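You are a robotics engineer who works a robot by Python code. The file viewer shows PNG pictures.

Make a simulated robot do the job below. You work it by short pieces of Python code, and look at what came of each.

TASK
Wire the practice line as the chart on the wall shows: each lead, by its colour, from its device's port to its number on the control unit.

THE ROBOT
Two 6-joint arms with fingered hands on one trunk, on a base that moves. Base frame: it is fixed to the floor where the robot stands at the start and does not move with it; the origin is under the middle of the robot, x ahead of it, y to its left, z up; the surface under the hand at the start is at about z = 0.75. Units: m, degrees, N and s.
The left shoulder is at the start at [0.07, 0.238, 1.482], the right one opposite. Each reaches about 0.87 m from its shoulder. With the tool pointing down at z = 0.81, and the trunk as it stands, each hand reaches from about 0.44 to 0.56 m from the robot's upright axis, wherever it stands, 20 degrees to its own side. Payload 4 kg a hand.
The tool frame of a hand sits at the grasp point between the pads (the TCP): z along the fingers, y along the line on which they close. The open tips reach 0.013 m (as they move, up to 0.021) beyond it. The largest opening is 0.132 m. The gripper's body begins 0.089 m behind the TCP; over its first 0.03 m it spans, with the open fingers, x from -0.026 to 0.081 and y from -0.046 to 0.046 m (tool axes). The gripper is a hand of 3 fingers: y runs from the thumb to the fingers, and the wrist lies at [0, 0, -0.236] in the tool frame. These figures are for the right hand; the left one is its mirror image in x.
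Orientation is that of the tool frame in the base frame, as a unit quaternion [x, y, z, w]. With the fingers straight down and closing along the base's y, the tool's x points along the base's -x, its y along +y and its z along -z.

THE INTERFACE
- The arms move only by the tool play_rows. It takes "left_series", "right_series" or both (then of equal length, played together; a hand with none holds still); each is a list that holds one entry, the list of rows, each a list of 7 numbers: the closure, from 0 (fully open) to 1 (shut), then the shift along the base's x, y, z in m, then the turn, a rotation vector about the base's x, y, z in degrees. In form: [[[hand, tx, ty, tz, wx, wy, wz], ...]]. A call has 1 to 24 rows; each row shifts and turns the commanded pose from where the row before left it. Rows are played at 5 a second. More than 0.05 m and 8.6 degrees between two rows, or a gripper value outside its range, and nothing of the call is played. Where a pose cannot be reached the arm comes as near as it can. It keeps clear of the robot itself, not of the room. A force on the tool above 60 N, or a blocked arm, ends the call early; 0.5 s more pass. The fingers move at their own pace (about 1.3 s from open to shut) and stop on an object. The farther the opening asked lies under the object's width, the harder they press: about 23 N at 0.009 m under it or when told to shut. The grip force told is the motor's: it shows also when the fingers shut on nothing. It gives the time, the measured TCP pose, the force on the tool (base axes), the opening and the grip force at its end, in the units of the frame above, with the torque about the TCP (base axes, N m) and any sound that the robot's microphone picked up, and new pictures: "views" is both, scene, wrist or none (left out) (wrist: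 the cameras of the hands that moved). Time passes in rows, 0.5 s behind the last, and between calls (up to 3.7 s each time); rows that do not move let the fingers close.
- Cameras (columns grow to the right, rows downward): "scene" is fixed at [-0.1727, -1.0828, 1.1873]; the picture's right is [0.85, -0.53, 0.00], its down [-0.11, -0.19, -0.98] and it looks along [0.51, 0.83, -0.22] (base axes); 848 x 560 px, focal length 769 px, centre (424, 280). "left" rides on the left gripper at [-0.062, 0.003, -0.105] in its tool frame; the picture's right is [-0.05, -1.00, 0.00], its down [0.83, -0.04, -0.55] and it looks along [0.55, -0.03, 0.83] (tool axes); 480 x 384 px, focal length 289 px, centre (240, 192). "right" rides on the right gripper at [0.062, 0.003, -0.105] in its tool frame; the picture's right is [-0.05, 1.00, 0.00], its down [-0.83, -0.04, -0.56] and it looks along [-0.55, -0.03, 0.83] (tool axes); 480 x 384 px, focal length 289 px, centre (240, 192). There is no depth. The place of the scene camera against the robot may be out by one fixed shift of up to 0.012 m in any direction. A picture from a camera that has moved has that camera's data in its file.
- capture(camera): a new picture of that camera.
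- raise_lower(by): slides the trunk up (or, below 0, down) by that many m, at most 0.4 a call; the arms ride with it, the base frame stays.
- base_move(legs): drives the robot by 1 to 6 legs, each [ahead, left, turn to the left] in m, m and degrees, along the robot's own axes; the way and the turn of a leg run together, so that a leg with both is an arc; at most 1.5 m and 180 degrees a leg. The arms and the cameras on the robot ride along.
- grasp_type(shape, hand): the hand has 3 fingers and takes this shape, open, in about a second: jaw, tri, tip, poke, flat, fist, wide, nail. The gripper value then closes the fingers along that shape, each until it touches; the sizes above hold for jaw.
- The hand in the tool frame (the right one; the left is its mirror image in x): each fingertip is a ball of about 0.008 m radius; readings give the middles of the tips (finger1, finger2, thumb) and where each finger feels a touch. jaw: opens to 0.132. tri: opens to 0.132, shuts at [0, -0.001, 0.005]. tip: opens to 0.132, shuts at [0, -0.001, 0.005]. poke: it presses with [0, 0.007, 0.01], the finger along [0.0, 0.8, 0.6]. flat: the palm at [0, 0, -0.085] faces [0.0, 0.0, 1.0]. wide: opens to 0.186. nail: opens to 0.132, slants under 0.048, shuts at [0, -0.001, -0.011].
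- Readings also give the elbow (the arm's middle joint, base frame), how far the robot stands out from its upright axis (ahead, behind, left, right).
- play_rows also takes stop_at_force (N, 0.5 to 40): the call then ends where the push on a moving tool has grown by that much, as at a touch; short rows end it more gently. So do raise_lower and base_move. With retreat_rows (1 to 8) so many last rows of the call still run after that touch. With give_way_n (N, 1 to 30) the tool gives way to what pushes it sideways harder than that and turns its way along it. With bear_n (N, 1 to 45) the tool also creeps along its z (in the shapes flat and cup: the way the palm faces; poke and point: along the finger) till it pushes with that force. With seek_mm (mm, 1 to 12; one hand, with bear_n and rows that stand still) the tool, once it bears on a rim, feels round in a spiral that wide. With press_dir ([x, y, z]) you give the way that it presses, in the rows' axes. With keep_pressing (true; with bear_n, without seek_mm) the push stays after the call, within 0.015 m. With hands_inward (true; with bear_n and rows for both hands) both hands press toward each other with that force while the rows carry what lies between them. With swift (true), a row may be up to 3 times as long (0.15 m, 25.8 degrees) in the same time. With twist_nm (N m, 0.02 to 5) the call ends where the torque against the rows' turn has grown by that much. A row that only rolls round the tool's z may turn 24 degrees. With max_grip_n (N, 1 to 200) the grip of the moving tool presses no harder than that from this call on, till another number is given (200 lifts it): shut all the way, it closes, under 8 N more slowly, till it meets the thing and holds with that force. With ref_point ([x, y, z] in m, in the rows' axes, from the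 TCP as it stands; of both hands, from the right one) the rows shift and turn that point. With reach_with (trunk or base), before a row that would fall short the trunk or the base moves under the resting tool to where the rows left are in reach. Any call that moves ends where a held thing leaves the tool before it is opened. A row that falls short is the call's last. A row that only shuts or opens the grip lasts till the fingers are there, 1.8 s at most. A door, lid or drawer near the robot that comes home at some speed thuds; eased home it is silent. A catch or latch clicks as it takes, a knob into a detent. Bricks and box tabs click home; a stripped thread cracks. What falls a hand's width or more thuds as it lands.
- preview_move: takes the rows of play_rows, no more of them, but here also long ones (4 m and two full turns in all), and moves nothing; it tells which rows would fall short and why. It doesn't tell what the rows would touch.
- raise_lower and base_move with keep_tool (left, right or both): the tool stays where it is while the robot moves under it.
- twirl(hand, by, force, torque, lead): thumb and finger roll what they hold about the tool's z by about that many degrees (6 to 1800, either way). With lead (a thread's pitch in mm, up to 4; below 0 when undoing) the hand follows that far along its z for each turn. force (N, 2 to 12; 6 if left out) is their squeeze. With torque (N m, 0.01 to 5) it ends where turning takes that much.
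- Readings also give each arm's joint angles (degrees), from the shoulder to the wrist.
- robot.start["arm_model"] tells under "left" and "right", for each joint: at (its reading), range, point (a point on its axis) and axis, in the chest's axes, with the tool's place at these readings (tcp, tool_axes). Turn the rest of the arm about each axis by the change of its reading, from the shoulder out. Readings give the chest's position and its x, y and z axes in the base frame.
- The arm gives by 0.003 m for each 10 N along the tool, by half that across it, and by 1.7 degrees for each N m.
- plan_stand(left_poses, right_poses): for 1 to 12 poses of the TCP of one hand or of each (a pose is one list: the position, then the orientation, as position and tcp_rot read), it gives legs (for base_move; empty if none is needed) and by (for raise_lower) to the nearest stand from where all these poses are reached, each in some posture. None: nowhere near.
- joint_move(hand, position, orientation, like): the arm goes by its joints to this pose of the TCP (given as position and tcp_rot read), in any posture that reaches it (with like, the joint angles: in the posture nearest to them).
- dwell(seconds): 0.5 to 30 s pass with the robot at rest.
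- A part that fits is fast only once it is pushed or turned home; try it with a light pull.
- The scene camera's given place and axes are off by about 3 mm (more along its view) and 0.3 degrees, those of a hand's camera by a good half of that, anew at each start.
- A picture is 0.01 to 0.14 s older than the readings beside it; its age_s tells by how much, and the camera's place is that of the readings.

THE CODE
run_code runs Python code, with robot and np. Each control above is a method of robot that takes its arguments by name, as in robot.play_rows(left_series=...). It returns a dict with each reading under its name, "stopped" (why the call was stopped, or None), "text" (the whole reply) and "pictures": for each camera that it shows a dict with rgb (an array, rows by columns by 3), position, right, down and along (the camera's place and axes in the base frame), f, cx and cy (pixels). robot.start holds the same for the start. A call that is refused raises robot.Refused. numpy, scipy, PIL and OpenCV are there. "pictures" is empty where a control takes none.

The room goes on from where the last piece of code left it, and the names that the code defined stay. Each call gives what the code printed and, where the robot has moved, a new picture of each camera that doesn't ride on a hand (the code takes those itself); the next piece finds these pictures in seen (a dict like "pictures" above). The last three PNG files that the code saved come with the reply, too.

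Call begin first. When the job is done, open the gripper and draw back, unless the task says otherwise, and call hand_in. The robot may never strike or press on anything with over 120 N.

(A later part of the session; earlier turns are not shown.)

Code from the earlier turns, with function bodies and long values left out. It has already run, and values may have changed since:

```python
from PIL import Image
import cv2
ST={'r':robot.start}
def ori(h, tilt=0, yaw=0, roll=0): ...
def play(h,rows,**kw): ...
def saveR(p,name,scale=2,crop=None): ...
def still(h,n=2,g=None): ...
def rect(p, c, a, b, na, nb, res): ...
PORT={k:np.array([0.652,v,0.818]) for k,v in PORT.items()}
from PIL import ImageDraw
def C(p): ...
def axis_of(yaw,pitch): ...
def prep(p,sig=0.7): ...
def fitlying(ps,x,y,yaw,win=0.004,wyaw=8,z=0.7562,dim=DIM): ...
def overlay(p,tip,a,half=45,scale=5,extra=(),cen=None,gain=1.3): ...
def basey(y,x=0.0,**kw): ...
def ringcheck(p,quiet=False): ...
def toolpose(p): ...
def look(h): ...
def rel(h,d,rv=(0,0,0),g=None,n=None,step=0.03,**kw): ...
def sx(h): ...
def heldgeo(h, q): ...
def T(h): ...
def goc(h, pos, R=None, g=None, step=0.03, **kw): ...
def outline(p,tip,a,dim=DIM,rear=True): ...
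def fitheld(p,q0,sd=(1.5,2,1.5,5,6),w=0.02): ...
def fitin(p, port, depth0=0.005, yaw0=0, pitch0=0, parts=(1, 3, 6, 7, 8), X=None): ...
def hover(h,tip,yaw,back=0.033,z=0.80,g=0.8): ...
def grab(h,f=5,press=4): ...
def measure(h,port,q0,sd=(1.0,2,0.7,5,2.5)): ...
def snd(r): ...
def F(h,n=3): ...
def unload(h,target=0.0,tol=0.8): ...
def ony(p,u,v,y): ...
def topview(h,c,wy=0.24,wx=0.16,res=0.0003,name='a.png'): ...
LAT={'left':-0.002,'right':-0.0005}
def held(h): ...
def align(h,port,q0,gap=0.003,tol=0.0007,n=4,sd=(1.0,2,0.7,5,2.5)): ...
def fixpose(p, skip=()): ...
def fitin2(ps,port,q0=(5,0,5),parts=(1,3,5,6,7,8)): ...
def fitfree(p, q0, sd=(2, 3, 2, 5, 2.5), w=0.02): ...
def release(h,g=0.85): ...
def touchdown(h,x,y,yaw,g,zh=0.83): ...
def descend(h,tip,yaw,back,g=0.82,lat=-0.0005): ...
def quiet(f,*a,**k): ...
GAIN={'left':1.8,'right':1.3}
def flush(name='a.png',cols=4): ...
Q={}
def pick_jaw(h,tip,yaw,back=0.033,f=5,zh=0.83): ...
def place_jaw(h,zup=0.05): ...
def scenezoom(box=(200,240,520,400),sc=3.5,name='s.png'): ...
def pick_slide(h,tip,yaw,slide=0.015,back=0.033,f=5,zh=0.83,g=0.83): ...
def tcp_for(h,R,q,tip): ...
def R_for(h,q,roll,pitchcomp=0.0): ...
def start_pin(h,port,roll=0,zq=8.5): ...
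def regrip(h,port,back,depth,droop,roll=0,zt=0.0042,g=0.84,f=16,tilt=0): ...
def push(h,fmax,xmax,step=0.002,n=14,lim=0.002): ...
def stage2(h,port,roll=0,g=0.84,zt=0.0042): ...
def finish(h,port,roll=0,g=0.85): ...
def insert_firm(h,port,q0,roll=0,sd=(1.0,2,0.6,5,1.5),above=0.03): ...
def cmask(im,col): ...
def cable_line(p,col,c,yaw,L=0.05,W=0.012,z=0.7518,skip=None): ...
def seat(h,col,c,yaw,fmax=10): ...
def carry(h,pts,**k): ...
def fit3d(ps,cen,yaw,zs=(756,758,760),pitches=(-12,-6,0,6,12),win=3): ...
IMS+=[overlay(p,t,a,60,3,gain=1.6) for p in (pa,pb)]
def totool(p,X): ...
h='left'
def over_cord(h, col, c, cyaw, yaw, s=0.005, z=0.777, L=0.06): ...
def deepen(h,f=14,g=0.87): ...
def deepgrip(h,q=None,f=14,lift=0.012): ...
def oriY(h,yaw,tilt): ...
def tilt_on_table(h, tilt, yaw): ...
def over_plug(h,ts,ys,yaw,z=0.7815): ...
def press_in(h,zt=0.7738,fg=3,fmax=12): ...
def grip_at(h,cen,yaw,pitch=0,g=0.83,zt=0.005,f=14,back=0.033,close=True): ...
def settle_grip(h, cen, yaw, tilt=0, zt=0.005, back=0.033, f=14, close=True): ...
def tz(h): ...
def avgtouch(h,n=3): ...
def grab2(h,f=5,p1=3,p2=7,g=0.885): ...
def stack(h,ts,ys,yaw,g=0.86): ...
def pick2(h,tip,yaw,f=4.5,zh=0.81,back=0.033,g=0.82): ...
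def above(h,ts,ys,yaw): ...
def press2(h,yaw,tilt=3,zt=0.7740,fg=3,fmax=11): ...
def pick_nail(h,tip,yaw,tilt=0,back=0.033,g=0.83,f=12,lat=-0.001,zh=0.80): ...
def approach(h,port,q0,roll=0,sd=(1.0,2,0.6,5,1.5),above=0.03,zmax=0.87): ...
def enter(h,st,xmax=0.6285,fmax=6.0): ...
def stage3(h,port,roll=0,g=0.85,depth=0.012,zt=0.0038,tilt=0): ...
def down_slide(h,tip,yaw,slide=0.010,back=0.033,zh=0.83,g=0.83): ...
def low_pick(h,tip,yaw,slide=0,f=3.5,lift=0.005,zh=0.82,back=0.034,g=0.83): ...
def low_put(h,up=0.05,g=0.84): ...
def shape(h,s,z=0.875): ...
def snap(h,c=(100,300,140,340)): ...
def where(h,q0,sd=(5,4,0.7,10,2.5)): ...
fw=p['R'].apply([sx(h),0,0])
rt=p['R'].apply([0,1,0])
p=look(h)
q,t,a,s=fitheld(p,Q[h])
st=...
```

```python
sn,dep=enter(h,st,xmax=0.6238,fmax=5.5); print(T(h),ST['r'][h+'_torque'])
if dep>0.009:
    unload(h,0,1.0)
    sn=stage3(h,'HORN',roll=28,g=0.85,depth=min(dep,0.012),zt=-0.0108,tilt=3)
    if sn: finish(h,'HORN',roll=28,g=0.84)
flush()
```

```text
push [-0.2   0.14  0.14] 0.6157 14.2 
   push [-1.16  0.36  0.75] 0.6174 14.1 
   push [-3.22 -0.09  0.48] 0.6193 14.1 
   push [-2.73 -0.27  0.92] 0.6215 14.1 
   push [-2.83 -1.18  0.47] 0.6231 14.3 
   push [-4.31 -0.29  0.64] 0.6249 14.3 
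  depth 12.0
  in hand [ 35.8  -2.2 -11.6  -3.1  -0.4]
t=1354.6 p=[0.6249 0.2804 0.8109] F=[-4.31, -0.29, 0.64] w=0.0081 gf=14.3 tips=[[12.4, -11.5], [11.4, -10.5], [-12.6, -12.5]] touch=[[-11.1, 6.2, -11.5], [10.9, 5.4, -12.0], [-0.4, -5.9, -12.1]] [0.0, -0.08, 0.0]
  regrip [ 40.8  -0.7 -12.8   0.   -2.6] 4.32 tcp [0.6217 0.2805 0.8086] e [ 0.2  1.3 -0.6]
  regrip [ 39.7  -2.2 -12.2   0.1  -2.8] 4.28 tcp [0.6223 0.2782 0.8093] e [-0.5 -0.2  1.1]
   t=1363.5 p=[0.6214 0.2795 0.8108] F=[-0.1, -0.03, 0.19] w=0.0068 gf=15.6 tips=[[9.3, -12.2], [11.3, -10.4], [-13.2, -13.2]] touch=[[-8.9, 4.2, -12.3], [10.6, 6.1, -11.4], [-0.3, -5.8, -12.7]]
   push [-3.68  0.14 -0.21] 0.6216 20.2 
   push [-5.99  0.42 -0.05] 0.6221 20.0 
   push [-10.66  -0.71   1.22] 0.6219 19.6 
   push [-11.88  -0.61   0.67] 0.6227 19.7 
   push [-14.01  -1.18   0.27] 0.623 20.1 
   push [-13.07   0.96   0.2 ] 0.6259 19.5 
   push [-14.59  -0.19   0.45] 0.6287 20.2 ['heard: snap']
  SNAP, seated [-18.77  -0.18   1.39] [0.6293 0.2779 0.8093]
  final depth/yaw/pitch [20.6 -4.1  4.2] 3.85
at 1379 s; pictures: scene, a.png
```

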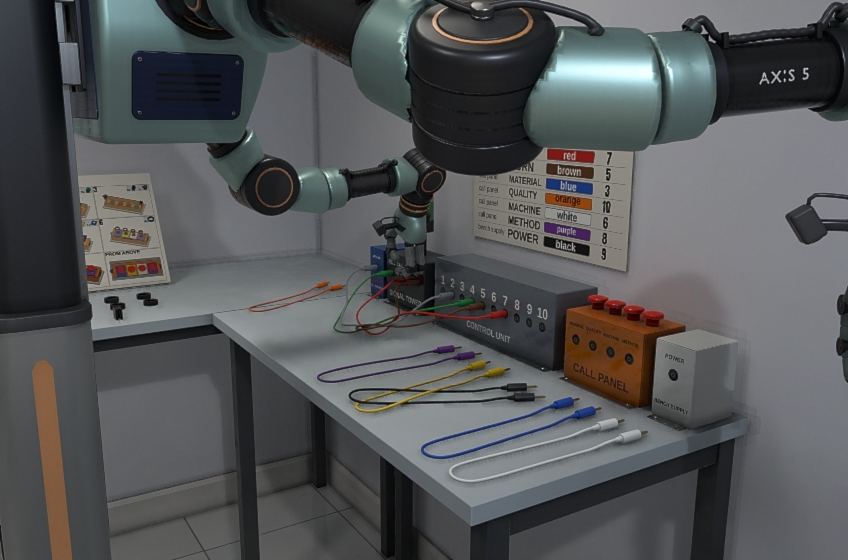

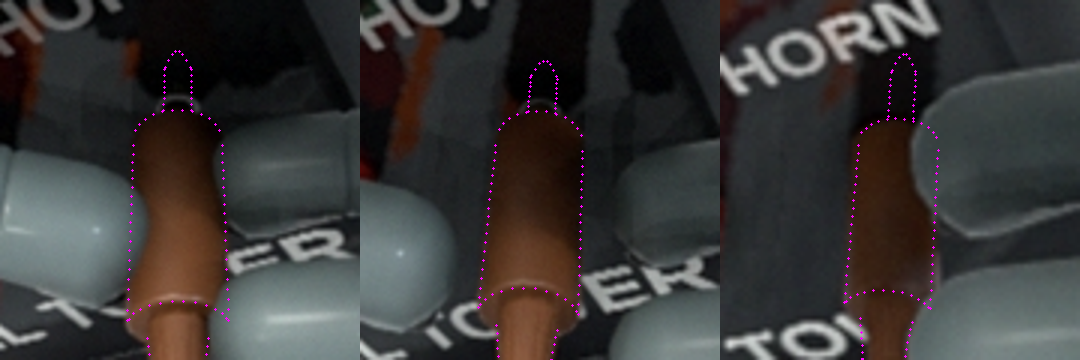

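```python
goc(h,[0.57,0.22,0.875],ori(h,0,0),g=0.6); shape(h,'jaw')
goc(h,[0.50,0.12,0.875],ori(h,0,0),g=0.0)
basey(-0.33)
def mosaic(h,pts,c,wy,wx,res=0.0005,name='a.png'):
    ps=[]
    for P in pts:
        goc(h,P,ori(h,0,0),g=0.0); still(h,1); ps.append(look(h))
    na,nb=int(wy/res),int(wx/res); acc=np.zeros((nb,na,3)); ws=np.zeros((nb,na,1))
    for p in ps:
        m=np.zeros((384,480),np.float32)
        if p['hand']=='left': poly=[(125,0),(365,0),(385,200),(345,250),(345,275),(479,290),(479,383),(0,383),(0,260),(100,235),(100,130)]
        else: poly=[(115,0),(355,0),(380,130),(380,235),(479,260),(479,383),(0,383),(0,290),(135,275),(135,250),(95,200)]
        cv2.fillPoly(m,[np.array(poly,np.int32)],1); m=cv2.distanceTransform((np.pad(m,1)>0).astype(np.uint8),cv2.DIST_L2,3)[1:-1,1:-1]
        m*=np.linspace(0.15,1,384)[:,None]**2
        m=np.ascontiguousarray(m[::-1,::-1]); pm=dict(p); pm['rgb']=np.repeat(np.clip(m*2,0,255).astype(np.uint8)[...,None],3,2)
        w=rect(C(pm),[c[0],c[1],0.754],[0,-1,0],[-1,0,0],na,nb,res)[...,:1].astype(float)**8
        im=rect(C(p),[c[0],c[1],0.754],[0,-1,0],[-1,0,0],na,nb,res); acc+=im*w; ws+=w
    im=Image.fromarray(np.clip(acc/np.maximum(ws,1e-9)*GAIN[h]*0.9,0,255).astype(np.uint8)); d=ImageDraw.Draw(im)
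    for y in np.arange(np.ceil((c[1]-wy/2)/0.04),np.floor((c[1]+wy/2)/0.04)+1)*0.04:
        u=(c[1]-y)/res+(na-1)/2; d.text((u-10,2),f"{y*1000:.0f}",fill=(255,0,255))
        for x in np.arange(np.ceil((c[0]-wx/2)/0.04),np.floor((c[0]+wx/2)/0.04)+1)*0.04:
            v=(c[0]-x)/res+(nb-1)/2; d.ellipse([u-1.5,v-1.5,u+1.5,v+1.5],fill=(255,0,255)); d.text((2,v-5),f"{x*1000:.0f}",fill=(255,0,255))
    im.save(name); return ps
ps=mosaic(h,[(0.52,0.04,0.875),(0.40,0.04,0.875),(0.37,-0.04,0.875),(0.37,-0.14,0.875),(0.52,-0.14,0.875),(0.52,-0.05,0.875)],(0.47,-0.06),0.50,0.38)
```

```text
base [0.0002, -0.3291, -0.3] None
at 1396 s; pictures: scene, a.png
```

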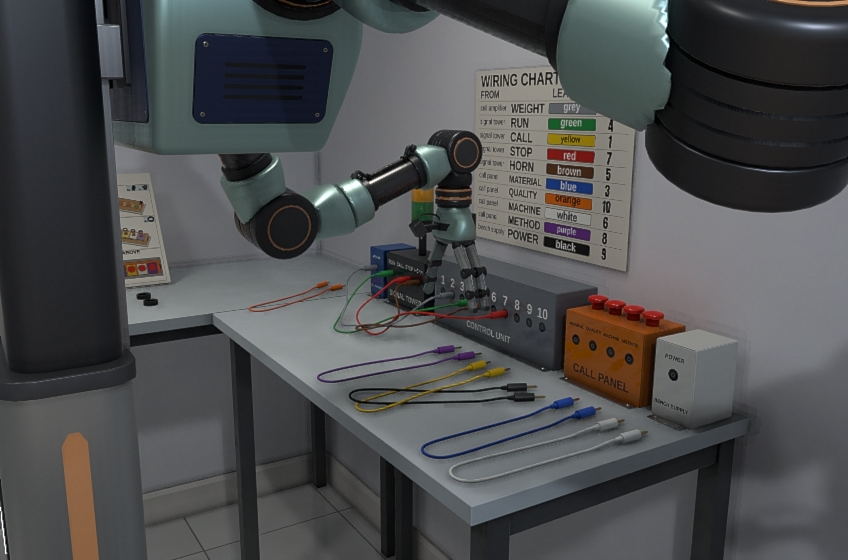

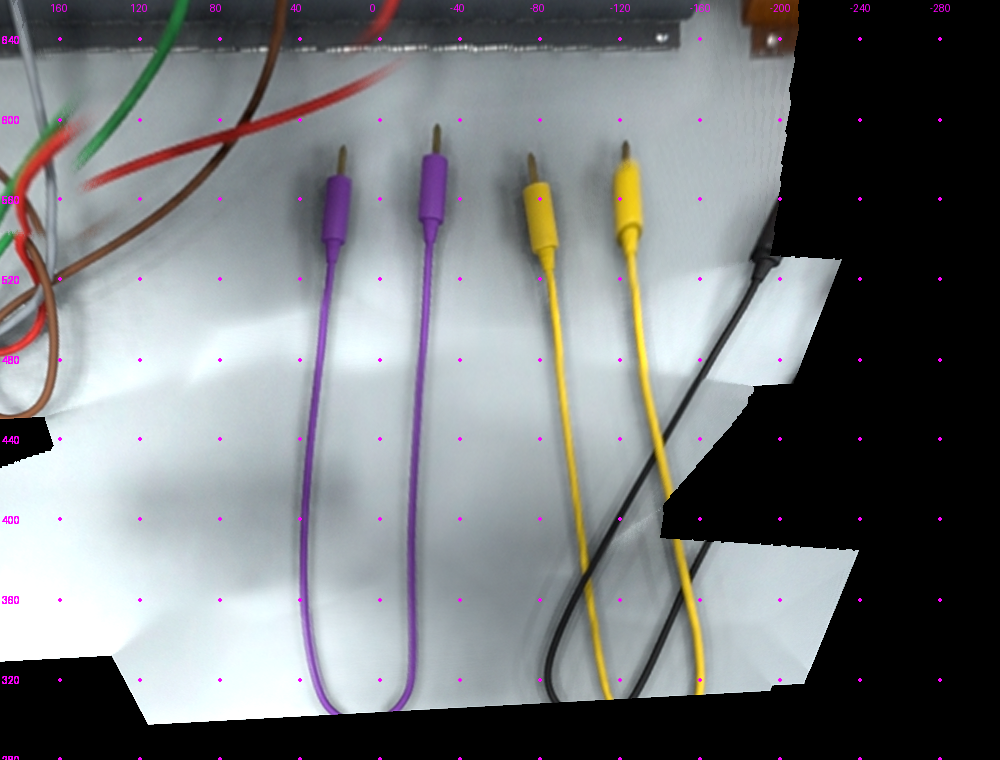

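```python
def along_cord(h,col,c,cyaw,dy,via=(),z=0.7705,L=0.06):
    # bring the held plug lengthwise over a lying cord (turned by dy against it)
    c=np.array([c[0],c[1],0.7518])
    if via: carry(h,via,step=0.006)
    for i in range(3):
        R=ori(h,0,cyaw+dy); t0,a0=heldgeo(h,Q[h]); P=c-R.apply(t0-a0*0.033); P[2]=z
        goc(h,P,R,step=0.006); still(h,1); p=look(h)
        if not held(h): raise RuntimeError('plug lost')
        cl=cable_line(p,col,c,cyaw,L=L,skip=(-0.03,0.025)); X=p['tcp']+p['R'].apply(t0-a0*0.033)
        if cl is not None and abs(cl[1]-cyaw)<4 and np.linalg.norm(cl[0]-c)<0.004: c,cyaw=cl[0],cl[1]
        e=(c-X)@axis_of(cyaw+90,0); print('  cord',np.round(c,4),round(cyaw,1),None if cl is None else cl[2:],'err',round(e*1000,1),tz(h))
        if abs(e)<0.0009: break
    q,t,a,s=fitheld(p,Q[h]); IMS.append(overlay(p,t,a,75,2.4,gain=GAIN[h]))
def cage_down(h,g=0.895):
    quiet(rel,h,[0,0,-0.005],n=5,stop_at_force=0.8); z0=look(h)['tcp'][2]
    play(h,[[g,0,0,0,0,0,0]]*2)
    quiet(rel,h,[0,0,-0.008],n=8,stop_at_force=1.5); p=look(h)
    q,t,a,s=fitfree(p,[Q[h][0],Q[h][1],6,Q[h][3],0],sd=(3,3,3,8,4)); print('  caged',round(z0,4),np.round(p['tcp'],4),np.round(q,1),round(s,2),ST['r'][h+'_gripper_width']); IMS.append(overlay(p,t,a,75,2.4,gain=GAIN[h]))
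    return q
p=ps[-1]; cl=cable_line(p,'purple',(0.485,-0.022),-3,L=0.03); print(cl)
try:
    goc(h,[0.54,-0.075,0.85],ori(h,0,7),g=0.78); still(h,2)
    p=look(h); cl=cable_line(p,'purple',(0.49,-0.022),-3,L=0.03) or cl; print(cl)
    low_pick(h,(0.583,-0.0755,0.756),7,zh=0.81,lift=0.006)
    along_cord(h,'purple',(0.483,-0.0222),-3,15,via=[(0.515,-0.058,0.7705,10)])
    q=cage_down(h)
finally: flush()
```

```text
(array([ 0.485 , -0.0214,  0.7518]), np.float64(-3.5311386420089406), 98, (np.float64(-0.0287), np.float64(0.029500000000000002)))
(array([ 0.4901, -0.0204,  0.7518]), np.float64(-2.8111174741013154), 87, (np.float64(-0.0221), np.float64(0.029500000000000002)))
hover fit [ 0.5818 -0.0749  0.7562] 9.1 6.21
fit [ 0.5827 -0.0744  0.7562] 9.3 5.47 corr [0.  3.3]
held True [33.5 -1.7  8.  -1.   1. ] 5.21 [7.3, 7.7, 7.0] 0.0102 [ 0.5494 -0.0811  0.7707]
  cord [ 0.4831 -0.021   0.7518] -3.3 (100, (np.float64(-0.0599), np.float64(0.059500000000000004))) err 2.3 [6.9, 8.2, 6.9]
  cord [ 0.4831 -0.021   0.7518] -3.4 (103, (np.float64(-0.0599), np.float64(0.059500000000000004))) err 0.8 [7.3, 8.1, 7.0]
  caged 0.768 [ 0.4831 -0.0237  0.7642] [32.6 -2.1  3.1 -2.2  0.3] 5.7 0.0121
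at 1419 s; pictures: scene, a.png
```

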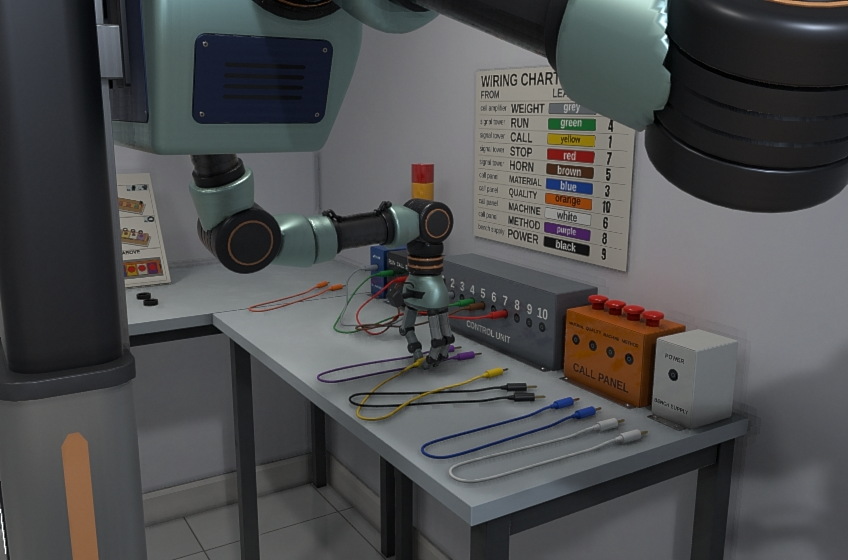

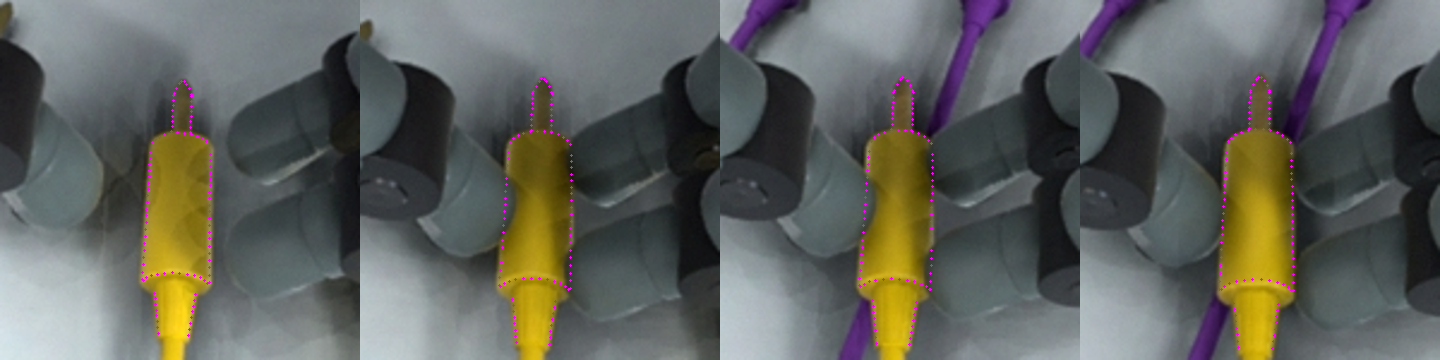

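```python
def set_grip(h,q,up=0.001,tilt=2,q0=34.0,f=14):
    p=look(h); fw=p['R'].apply([sx(h),0,0]); lf=np.cross([0,0,1],fw)
    rel(h,fw*np.clip((q[0]-q0)/1000,-0.002,0.002)+[0,0,up],-lf*tilt,n=2,ref_point=[0,0,-0.005]); still(h,1)
    return deepgrip(h,[q0,0,0,0,-tilt],f=f)
q=set_grip(h,q)
if held(h):
    carry(h,[(0.48,-0.01,0.80,25),(0.47,0.04,0.82,40)],shots=False)
    basey(-0.22); print(held(h),F(h))
    carry(h,[(0.47,0.16,0.84,45),(0.52,0.18,0.85,25)],shots=True,box=(250,250,570,440)); print(F(h))
flush()
```

```text
t=1420.8 p=[ 0.4796 -0.0242  0.765 ] F=[-0.03, -0.45, -0.21] w=0.0103 gf=14.3 tips=[[12.1, 5.2], [10.9, 4.2], [-13.1, 2.8]] touch=[[-11.2, 6.6, 4.3], [11.3, 4.8, 4.0], [0.0, -6.2, 4.4]]
  deep True [33.3 -1.9  4.6 -0.7  4.3] 5.4 t=1422.2 p=[ 0.4795 -0.0232  0.7769] F=[0.21, -0.11, -0.03] w=0.0102 gf=13.9 tips=[[12.1, 5.2], [10.9, 4.2], [-13.1, 2.8]] touch=[[-12.3, 6.2, 3.5], [10.5, 6.5, 3.8], [-0.1, -6.4, 4.3]]
base [-0.001, -0.2256, -0.5] None
True [-0.1  -0.01  0.02]
[ 0.11 -0.1  -0.03]
at 1431 s; pictures: scene, s.png, a.png
```

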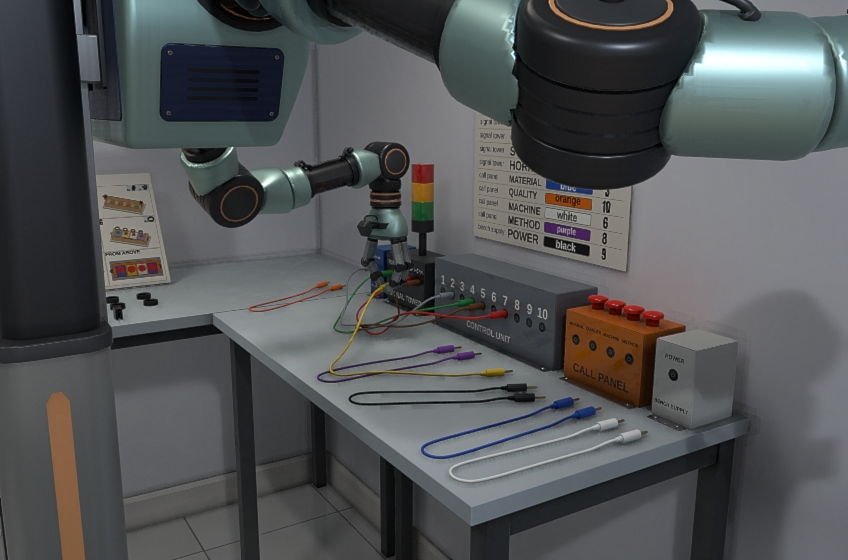

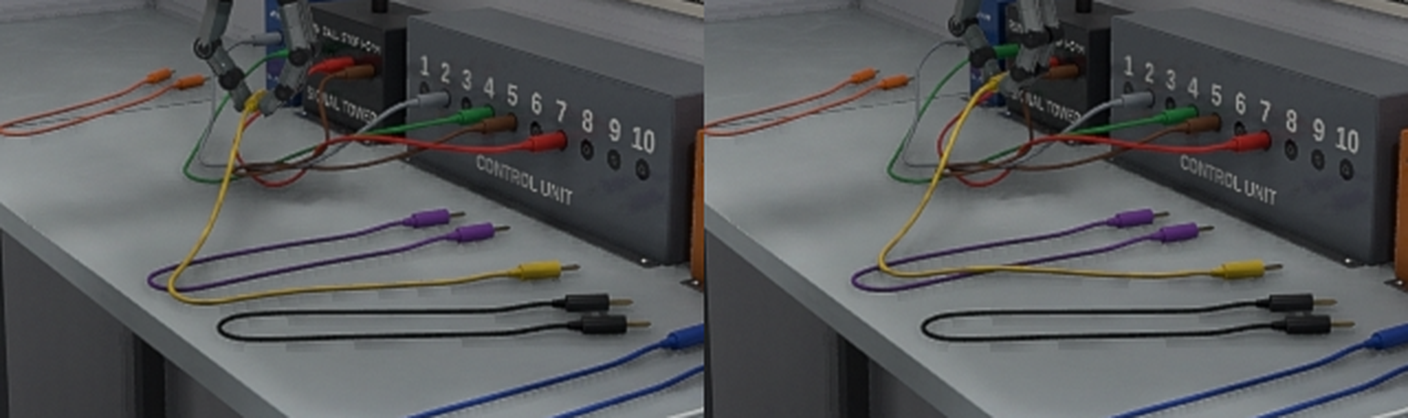

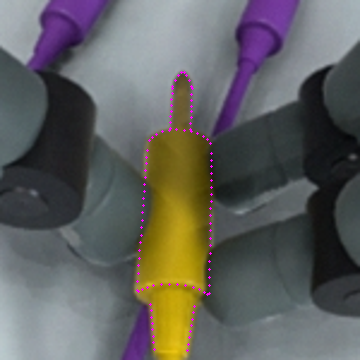

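```python
basey(-0.16)
carry(h,[(0.57,0.185,0.855,5)]); still(h,1)
p=look(h); q,t,a,s=fitheld(p,Q[h],sd=(1.5,2,1,5,4)); print(np.round(q,1),s,tz(h))
def approach(h,port,q0,roll=0,sd=(1.0,2,0.6,5,1.5),above=0.03,resid=0.0):
    q0=np.array(q0,float); p=look(h); q1=q0.copy(); q1[4]-=resid
    R=R_for(h,q1,roll,1.0); P=tcp_for(h,R,q0,PORT[port]-[0.009,0,0])
    goc(h,[P[0],P[1],P[2]+above],R,step=0.012)
    r=goc(h,P,R,step=0.008,stop_at_force=3)
    if r['stopped'] or not held(h): raise RuntimeError('approach '+T(h))
    p,q,t,a,X=align(h,port,q0,n=4,sd=sd,tol=0.0008); Q[h]=q
    if abs(a[1])>0.025:
        rel(h,[0,0,0],[0,0,-np.degrees(a[1])],n=1,ref_point=list(map(float,t-p['tcp']))); p,q,t,a,X=align(h,port,q,n=3,sd=sd,tol=0.0008)
    IMS.append(overlay(p,t,a,60,3,gain=GAIN[h],extra=[X])); return p,q,t,a,X
st=approach(h,'1',q,roll=-12,above=0.025,resid=np.clip(q[4]-1.5,0,1.8))
sn,dep=enter(h,st,xmax=0.6275,fmax=5.5); print(T(h),ST['r'][h+'_torque']); flush()
```

```text
base [0.0015, -0.1563, 0.5] None
[33.2 -2.2  4.7 -1.   3.8] 5.461409164130342 [3.4, 4.6, 3.7]
  align [33.2 -2.1  4.7 -1.1  3.7] d [6.7 0.6 0.7] ax [0.2 1.7] 5.51 0.96
  align [33.3 -2.1  4.7 -1.   4.2] d [ 3.9 -0.1 -0. ] ax [0.4 2.3] 5.41 0.95
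   push [-1.02 -0.4  -0.93] 0.6189 13.8 
   push [-0.45 -0.13 -1.34] 0.6221 13.8 
   push [-2.27 -0.25 -0.3 ] 0.6229 14.0 
   push [-4.1  -0.36  0.28] 0.625 13.8 
   push [-2.96 -0.74 -0.29] 0.6255 14.1 
   push [-3.25 -0.14  0.25] 0.6284 13.9 
  depth 11.9
  in hand [33.3 -2.   4.5 -0.7  6.2]
t=1447.6 p=[0.6284 0.1813 0.8237] F=[-3.25, -0.14, 0.25] w=0.0081 gf=13.9 tips=[[10.7, 5.0], [10.7, 5.0], [-12.8, 3.4]] touch=[[-12.2, 6.0, 4.9], [11.1, 4.8, 4.1], [0.0, -7.1, 5.2]] [0.03, -0.03, -0.01]
at 1448 s; pictures: scene, a.png
```

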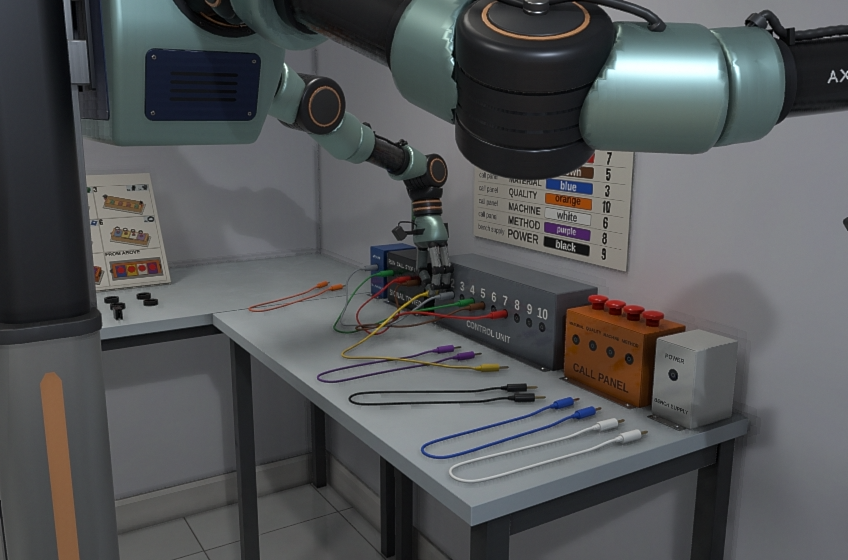

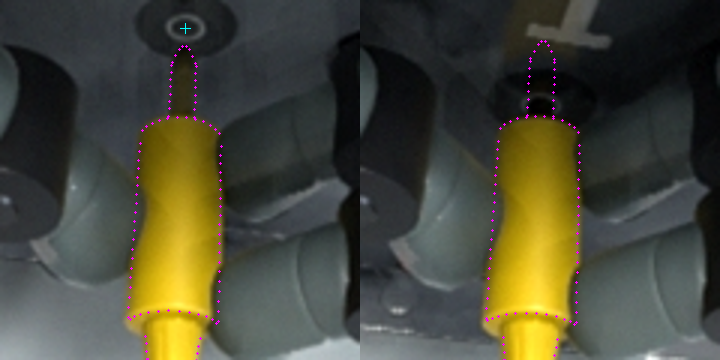

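```python
unload(h,0,1.0)
sn=stage3(h,'1',roll=-12,g=0.86,depth=0.012)
if sn:
    finish(h,'1',roll=-12,g=0.86)
    goc(h,[0.55,0.15,0.875],ori(h,0,0),g=0.3); basey(-0.33)
    ps=mosaic(h,[(0.52,0.04,0.875),(0.40,0.04,0.875),(0.40,-0.09,0.875),(0.52,-0.14,0.875),(0.52,-0.07,0.875)],(0.48,-0.03),0.40,0.34,name='b.png')
flush()
```

```text
regrip [41.9 -2.6  1.8 -0.6  1.5] 6.16 tcp [0.6184 0.1798 0.8229] e [ 1.  -0.6 -1. ]
   t=1458.9 p=[0.6186 0.1806 0.8222] F=[-0.23, 0.39, -0.01] w=0.0063 gf=20.3 tips=[[8.7, 5.2], [10.7, 4.9], [-11.9, 4.3]] touch=[[-11.0, 4.0, 4.6], [11.0, 5.4, 4.9], [0.6, -6.4, 3.8]]
   push [-3.31  0.08 -0.18] 0.6189 19.3 
   push [-6.03  0.33 -0.38] 0.6208 19.6 
   push [-8.1   0.26  0.62] 0.6212 20.6 
   push [-10.59  -0.31   1.01] 0.6222 19.6 
   push [-12.79  -0.03   0.16] 0.6234 19.6 
   push [-9.03  0.87  0.16] 0.6261 19.8 ['heard: snap']
  SNAP, seated [-14.44  -0.08   1.83] [0.6287 0.1796 0.8222]
  final depth/yaw/pitch [18.3 -0.2  3.9] 6.27
base [-0.0083, -0.3293, -0.4] None
at 1484 s; pictures: scene, b.png, a.png
```

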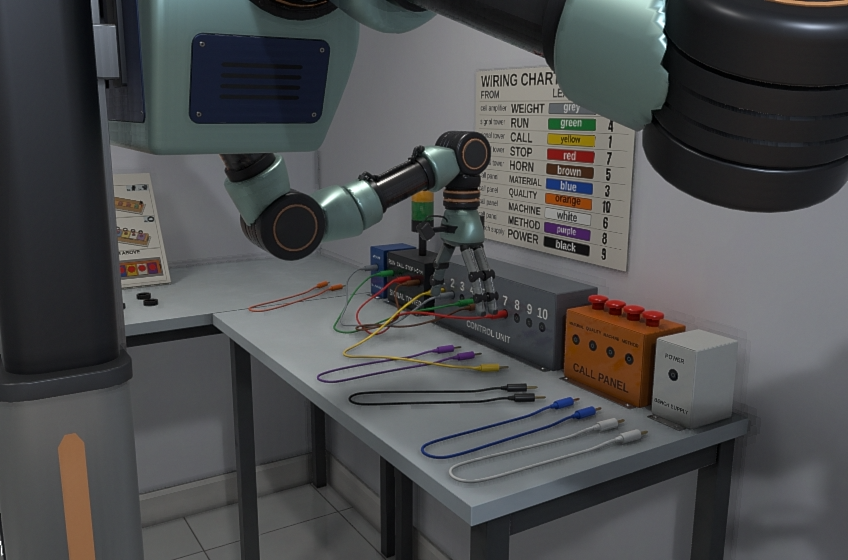

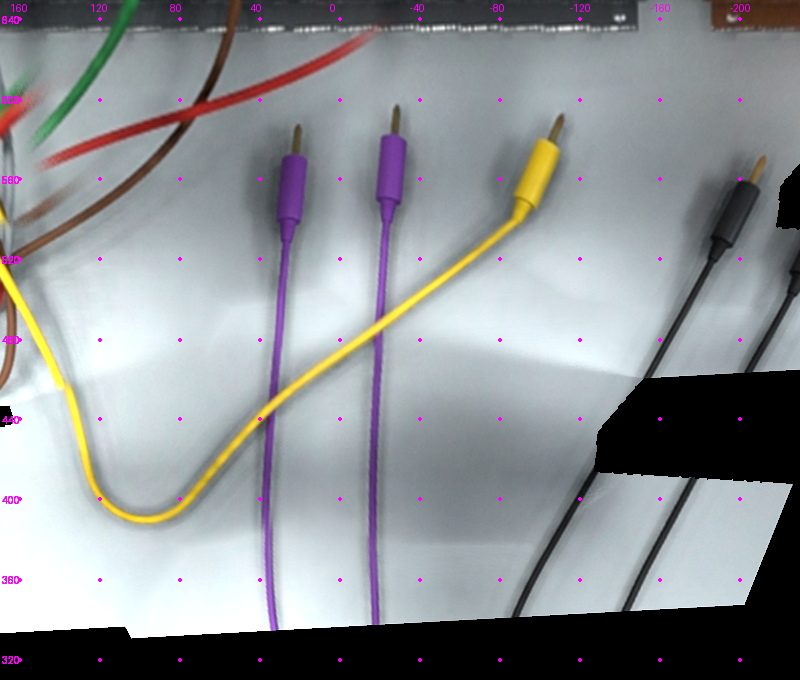

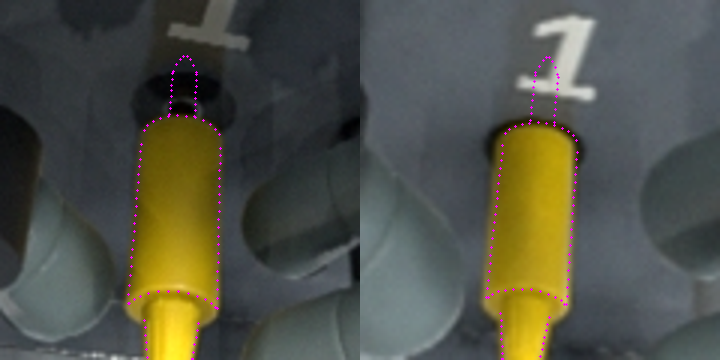

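```python
basey(-0.37)
goc(h,[0.50,-0.165,0.83],ori(h,0,-30),g=0.5); still(h,2); p=look(h)
cl=cable_line(p,'black',(0.478,-0.164),-30,L=0.04); print(cl)
try:
    goc(h,[0.555,-0.10,0.83],ori(h,0,-22),g=0.78); still(h,1)
    low_pick(h,(0.593,-0.111,0.756),-22,zh=0.81,lift=0.006)
    along_cord(h,'black',cl[0],cl[1],-13,via=[(0.52,-0.13,0.7705,-35)])
    q=cage_down(h)
    if q[2]<6: q=set_grip(h,q,up=0.002,tilt=5,q0=33.5)
finally: flush()
```

```text
base [0.0084, -0.3725, -0.1] None
(array([ 0.4779, -0.1642,  0.7518]), np.float64(-29.083386911270857), 134, (np.float64(-0.039900000000000005), np.float64(0.039900000000000005)))
hover fit [ 0.5929 -0.1129  0.7562] -23.5 6.25
fit [ 0.593  -0.1132  0.7562] -23.6 5.78 corr [0.4 1.9]
held True [33.  -1.5  8.4  1.5  0.9] 5.54 [8.0, 6.9, 7.4] 0.0079 [ 0.5614 -0.101   0.7703]
  cord [ 0.4781 -0.1638  0.7518] -29.5 (85, (np.float64(-0.0599), np.float64(0.0499))) err -0.2 [8.4, 6.8, 7.5]
  caged 0.7693 [ 0.4767 -0.1652  0.7636] [29.2 -3.   3.8  6.7 -0.2] 5.79 0.0143
   t=1512.1 p=[ 0.4757 -0.164   0.7674] F=[0.35, 0.07, -0.02] w=0.0056 gf=13.9 tips=[[10.3, 4.2], [12.9, 4.8], [-11.4, 4.4]] touch=[[-10.6, 6.2, 6.1], [12.5, 6.2, 5.5], [-1.0, -6.0, 6.5]]
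  deep True [29.8 -1.7  5.6  0.9 -0.6] 5.19 t=1513.6 p=[ 0.4758 -0.1621  0.779 ] F=[-0.03, 0.23, 0.27] w=0.0046 gf=13.9 tips=[[10.8, 5.5], [11.8, 5.1], [-11.4, 4.4]] touch=[[-11.1, 6.6, 7.0], [12.2, 6.0, 6.2], [-0.4, -6.8, 6.2]]
at 1514 s; pictures: scene, a.png
```

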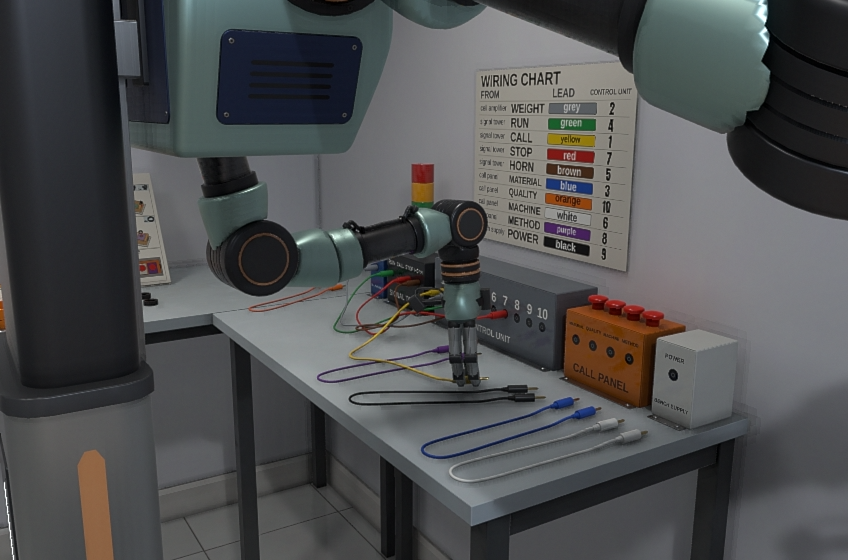

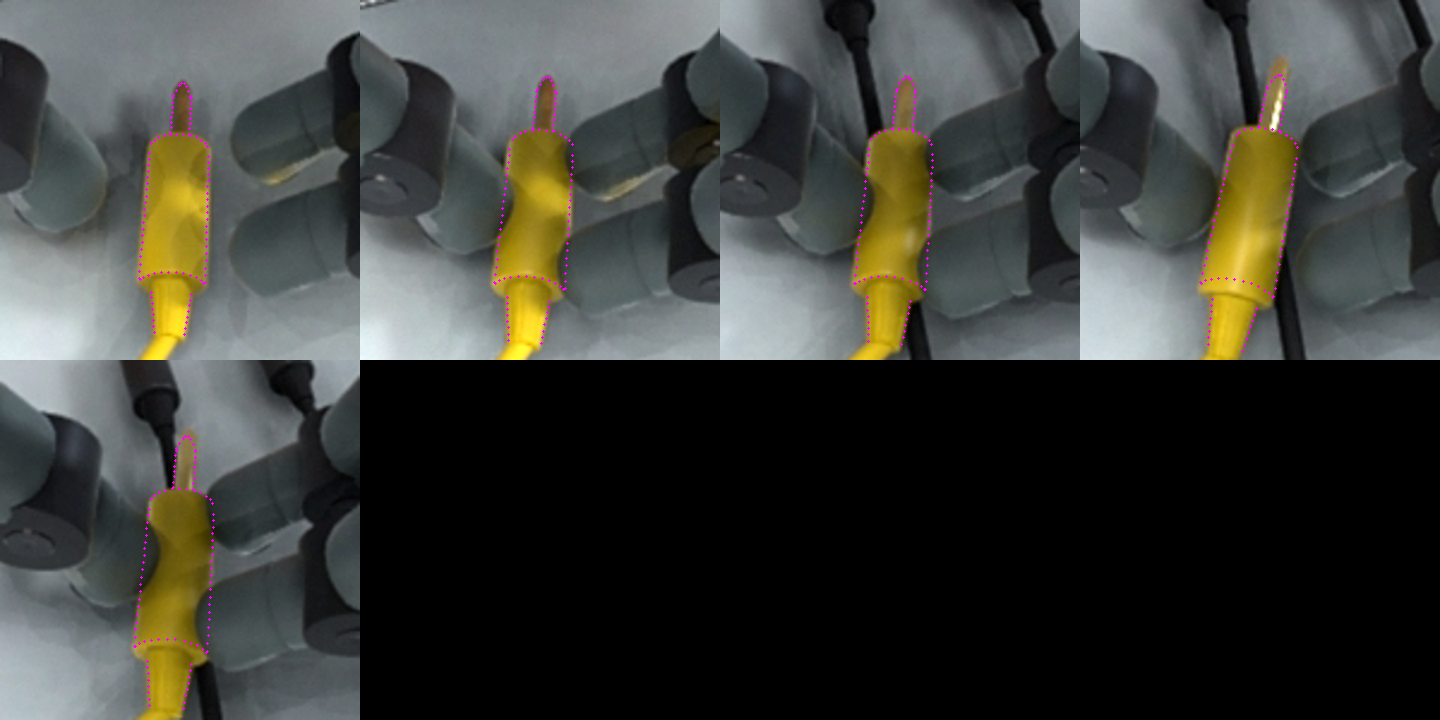

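```python
def fitheld2(p,q0,sd=(3,2,1.5,6,8),fn=None):
    fn=fn or fitheld; best=None
    for dp in (-7,0,7):
        r=fn(p,[q0[0],q0[1],q0[2],q0[3],q0[4]+dp],sd=sd)
        if best is None or r[3]>best[3]: best=r
    return best
p=look(h); q,t,a,s=fitheld2(p,Q[h]); print(np.round(q,1),s); IMS.append(overlay(p,t,a,75,2.4,gain=GAIN[h]))
fw=p['R'].apply([sx(h),0,0]); fw[2]=0; lf=np.cross([0,0,1],fw)
rel(h,[0,0,-0.008],n=2); quiet(rel,h,[0,0,-0.008],n=8,stop_at_force=0.8)
play(h,[[0.895,0,0,0,0,0,0]]*2); still(h,1)
p=look(h); q,t,a,s=fitheld2(p,[30,-2,5,3,2],fn=fitfree); print(np.round(q,1),s,p['tcp']); IMS.append(overlay(p,t,a,75,2.4,gain=GAIN[h]))
rel(h,fw*(q[0]-34)/1000,-lf*np.clip(q[4]+2,0,6),n=3,ref_point=[0,0,-0.005]); quiet(rel,h,[0,0,-0.005],n=5,stop_at_force=1.2)
p=look(h); q,t,a,s=fitheld2(p,[33,-2,5,3,0],fn=fitfree); print(np.round(q,1),s,p['tcp'],T(h)); IMS.append(overlay(p,t,a,75,2.4,gain=GAIN[h]))
flush()
```

```text
[29.8 -1.7  6.2  1.   3. ] 5.49671512274857
[29.2 -2.8  4.7  0.9 -5.3] 5.651198036671129 [ 0.4766 -0.1639  0.767 ]
[34.5 -2.5  4.8 -0.8 -3.6] 5.772442769197445 [ 0.4725 -0.16    0.766 ] t=1520.1 p=[ 0.4718 -0.1587  0.7662] F=[0.1, -0.3, -0.9] w=0.0129 gf=0.0 tips=[[15.3, 4.7], [15.5, 6.1], [-15.9, 4.0]] touch=None
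at 1520 s; pictures: scene, a.png
```

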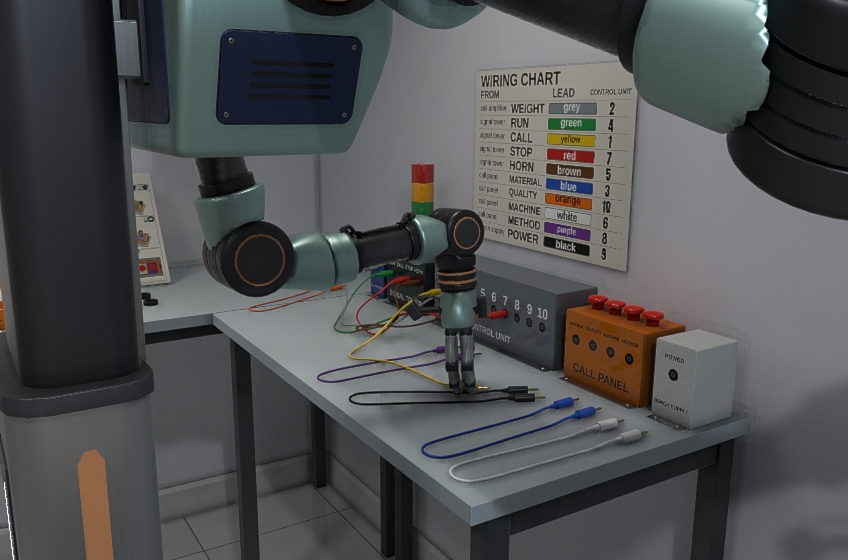

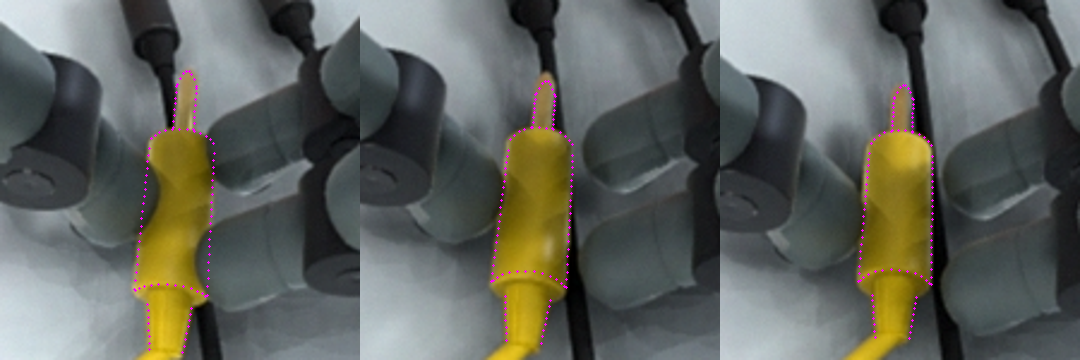

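```python
def cage_grip(h,tilt=4,g=0.905,up=0.0008,f=14,backoff=0.003):
    p=look(h); fw=p['R'].apply([sx(h),0,0]); fw[2]=0; lf=np.cross([0,0,1],fw)
    rel(h,-fw*backoff,-lf*tilt,n=2,ref_point=[0,0,-0.008])
    quiet(rel,h,[0,0,-0.005],n=5,stop_at_force=0.8); z0=look(h)['tcp'][2]
    play(h,[[g,0,0,0,0,0,0]]*2)
    quiet(rel,h,[0,0,-0.008],n=8,stop_at_force=1.5); p=look(h)
    q,t,a,s=fitheld2(p,[Q[h][0],Q[h][1],5,Q[h][3],-1],fn=fitfree); print('  caged',round(z0,4),np.round(p['tcp'],4),np.round(q,1),round(s,2),ST['r'][h+'_gripper_width']); IMS.append(overlay(p,t,a,75,2.4,gain=GAIN[h]))
    if up: rel(h,[0,0,up],n=1)
    play(h,[[1,0,0,0,0,0,0]]*3,max_grip_n=f); print('  ',tz(h),ST['r'][h+'_gripper_width'],ST['r'][h+'_gripper_force'])
    rel(h,[0,0,0.010],n=3); still(h,1); p=look(h)
    q,t,a,s=fitheld2(p,[q[0],LAT[h]*1000,5.5,0,0]); Q[h]=q; print('  deep',held(h),np.round(q,1),round(s,2),avgtouch(h,2)); IMS.append(overlay(p,t,a,75,2.4,gain=GAIN[h]))
    return q
def repinch(h,yaw,back=0.0345,f=3.5,lift=0.006):
    p=look(h); rel(h,[0,0,0.002],(ori(h,0,yaw)*p['R'].inv()).as_rotvec(degrees=True),n=2,g=0.86); still(h,1)
    p=look(h); c=p['tcp']+p['R'].apply([0,LAT[h],0])+axis_of(yaw,0)*0.033
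    t2,y2,s=fitlying([p],c[0],c[1],yaw,win=0.006,wyaw=8); e=p['R'].inv().apply(t2-axis_of(y2,0)*back-p['tcp']); e[2]=0; e[1]-=LAT[h]; print('  repinch',np.round(e*1000,1),round(y2-yaw,1),round(s,2))
    rel(h,p['R'].apply(e),[0,0,y2-yaw],n=1); quiet(rel,h,[0,0,-0.008],n=8,stop_at_force=2.0)
    quiet(grab2,h,f,3,5); rel(h,[0,0,lift+0.002],n=2); still(h,1)
    p=look(h); q,t,a,s=fitheld(p,[back*1000,LAT[h]*1000,8.3,-1,0],sd=(1.5,2,1.0,5,2.5)); Q[h]=q
    IMS.append(overlay(p,t,a,75,2.4,gain=GAIN[h])); print('held',held(h),np.round(q,1),round(s,2),tz(h),ST['r'][h+'_gripper_width'],p['tcp'])
    if not held(h): raise RuntimeError('not picked')
try:
    rel(h,[0,0,0.012],n=3,g=0.86); rel(h,[0,0,0.03],n=2); goc(h,[0.475,-0.16,0.81],ori(h,0,-35),g=0.6); still(h,2)
    p=topview(h,(0.48,-0.165),0.12,0.10,0.0002,'b.png'); tip,yaw,s=fitlying([p],0.498,-0.181,-40,win=0.006); print(tip,yaw,s)
    cl=cable_line(p,'black',(0.478,-0.166),-30,L=0.05); print(cl)
finally: flush()
```

```text
[ 0.5061 -0.1779  0.7562] -40.6141028544869 6.116362571716309
(array([ 0.476 , -0.1694,  0.7518]), np.float64(-34.55531187303791), 114, (np.float64(-0.0499), np.float64(0.0473)))
at 1524 s; pictures: scene, b.png
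```

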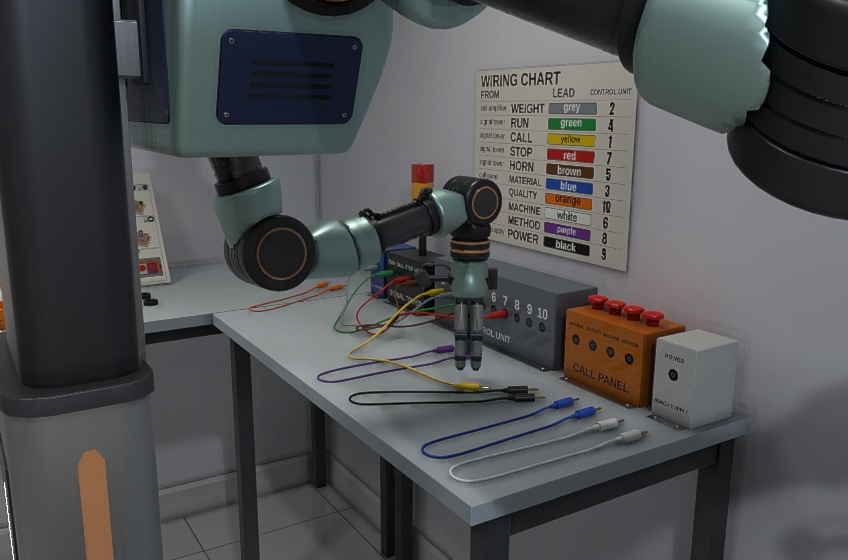

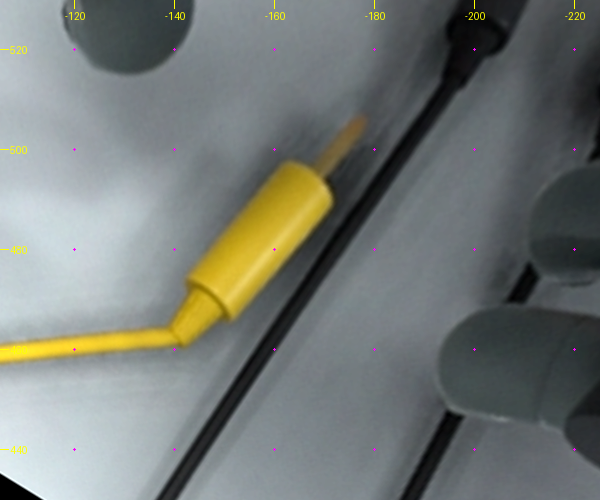

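```python
try:
    low_pick(h,tip,yaw,zh=0.80,lift=0.006,g=0.78,back=0.0355)
    carry(h,[(0.472,-0.145,0.772,-40)],step=0.005); still(h,1); p=look(h); saveR(p,'b.png',2)
    cl=cable_line(p,'black',(0.46,-0.154),-31,L=0.06); print(cl)
    along_cord(h,'black',cl[0],cl[1],-8)
    q=cage_grip(h,tilt=4,backoff=0.003)
finally: flush()
```

```text
hover fit [ 0.511  -0.1737  0.7562] -40.5 6.14
fit [ 0.5114 -0.1742  0.7562] -40.5 5.7 corr [-0.4  0.3]
HIGH touch 0.7677 t=1534.2 p=[ 0.4835 -0.1515  0.7677] F=[0.5, 0.2, -0.8] w=0.0294 gf=0.1 tips=[[24.5, 5.1], [22.0, 5.1], [-23.1, 4.5]] touch=None
STOPPED stopped in row 2 (left hand): the held thing left the tool; the commanded pose is now the measured one
held False [31.8 -1.7  9.7  1.1 -2.6] 4.03 [8.6, None, 7.0] 0.0 [ 0.4834 -0.1516  0.7729]
Traceback (most recent call last):
  File "code150", line 2, in <module>
    low_pick(h,tip,yaw,zh=0.80,lift=0.006,g=0.78,back=0.0355)
    ~~~~~~~~^^^^^^^^^^^^^^^^^^^^^^^^^^^^^^^^^^^^^^^^^^^^^^^^^
  File "code119", line 17, in low_pick
    if not held(h): raise RuntimeError('not picked')
                    ^^^^^^^^^^^^^^^^^^^^^^^^^^^^^^^^
RuntimeError: not picked
at 1541 s; pictures: scene, a.png
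```

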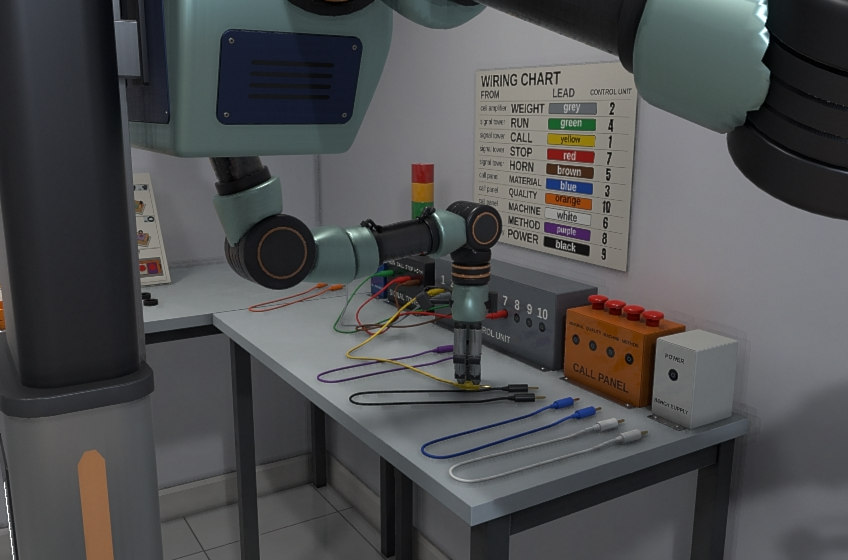

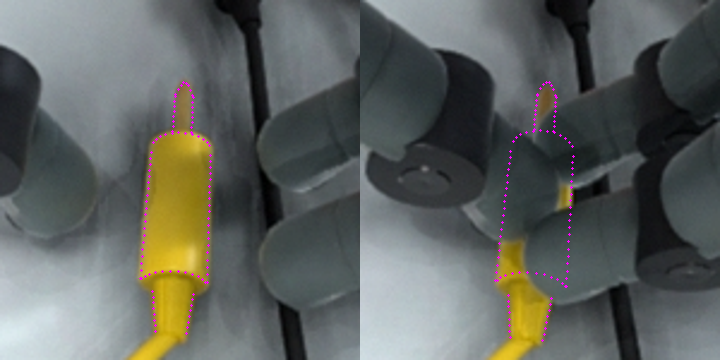

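```python
rel(h,[0,0,0.005],n=1); play(h,[[0.8,0,0,0,0,0,0]]*2); rel(h,[0,0,0.03],n=2,g=0.6); still(h,3)
p=topview(h,(0.485,-0.155),0.14,0.10,0.0002,'b.png'); tip,yaw,s=fitlying([p],0.511,-0.174,-40,win=0.006); print(tip,yaw,s)
cl=cable_line(p,'black',(0.476,-0.169),-33,L=0.04); print(cl); c=tip-axis_of(yaw,0)*0.033; print('gap',(c-cl[0])@axis_of(cl[1]+90,0))
```

```text
[ 0.5119 -0.173   0.7562] -42.078591779349594 6.180046558380127
(array([ 0.4799, -0.163 ,  0.7518]), np.float64(-32.20069835281652), 84, (np.float64(-0.039900000000000005), np.float64(0.039900000000000005)))
gap 0.014222668106815196
at 1544 s; pictures: scene, b.png
```

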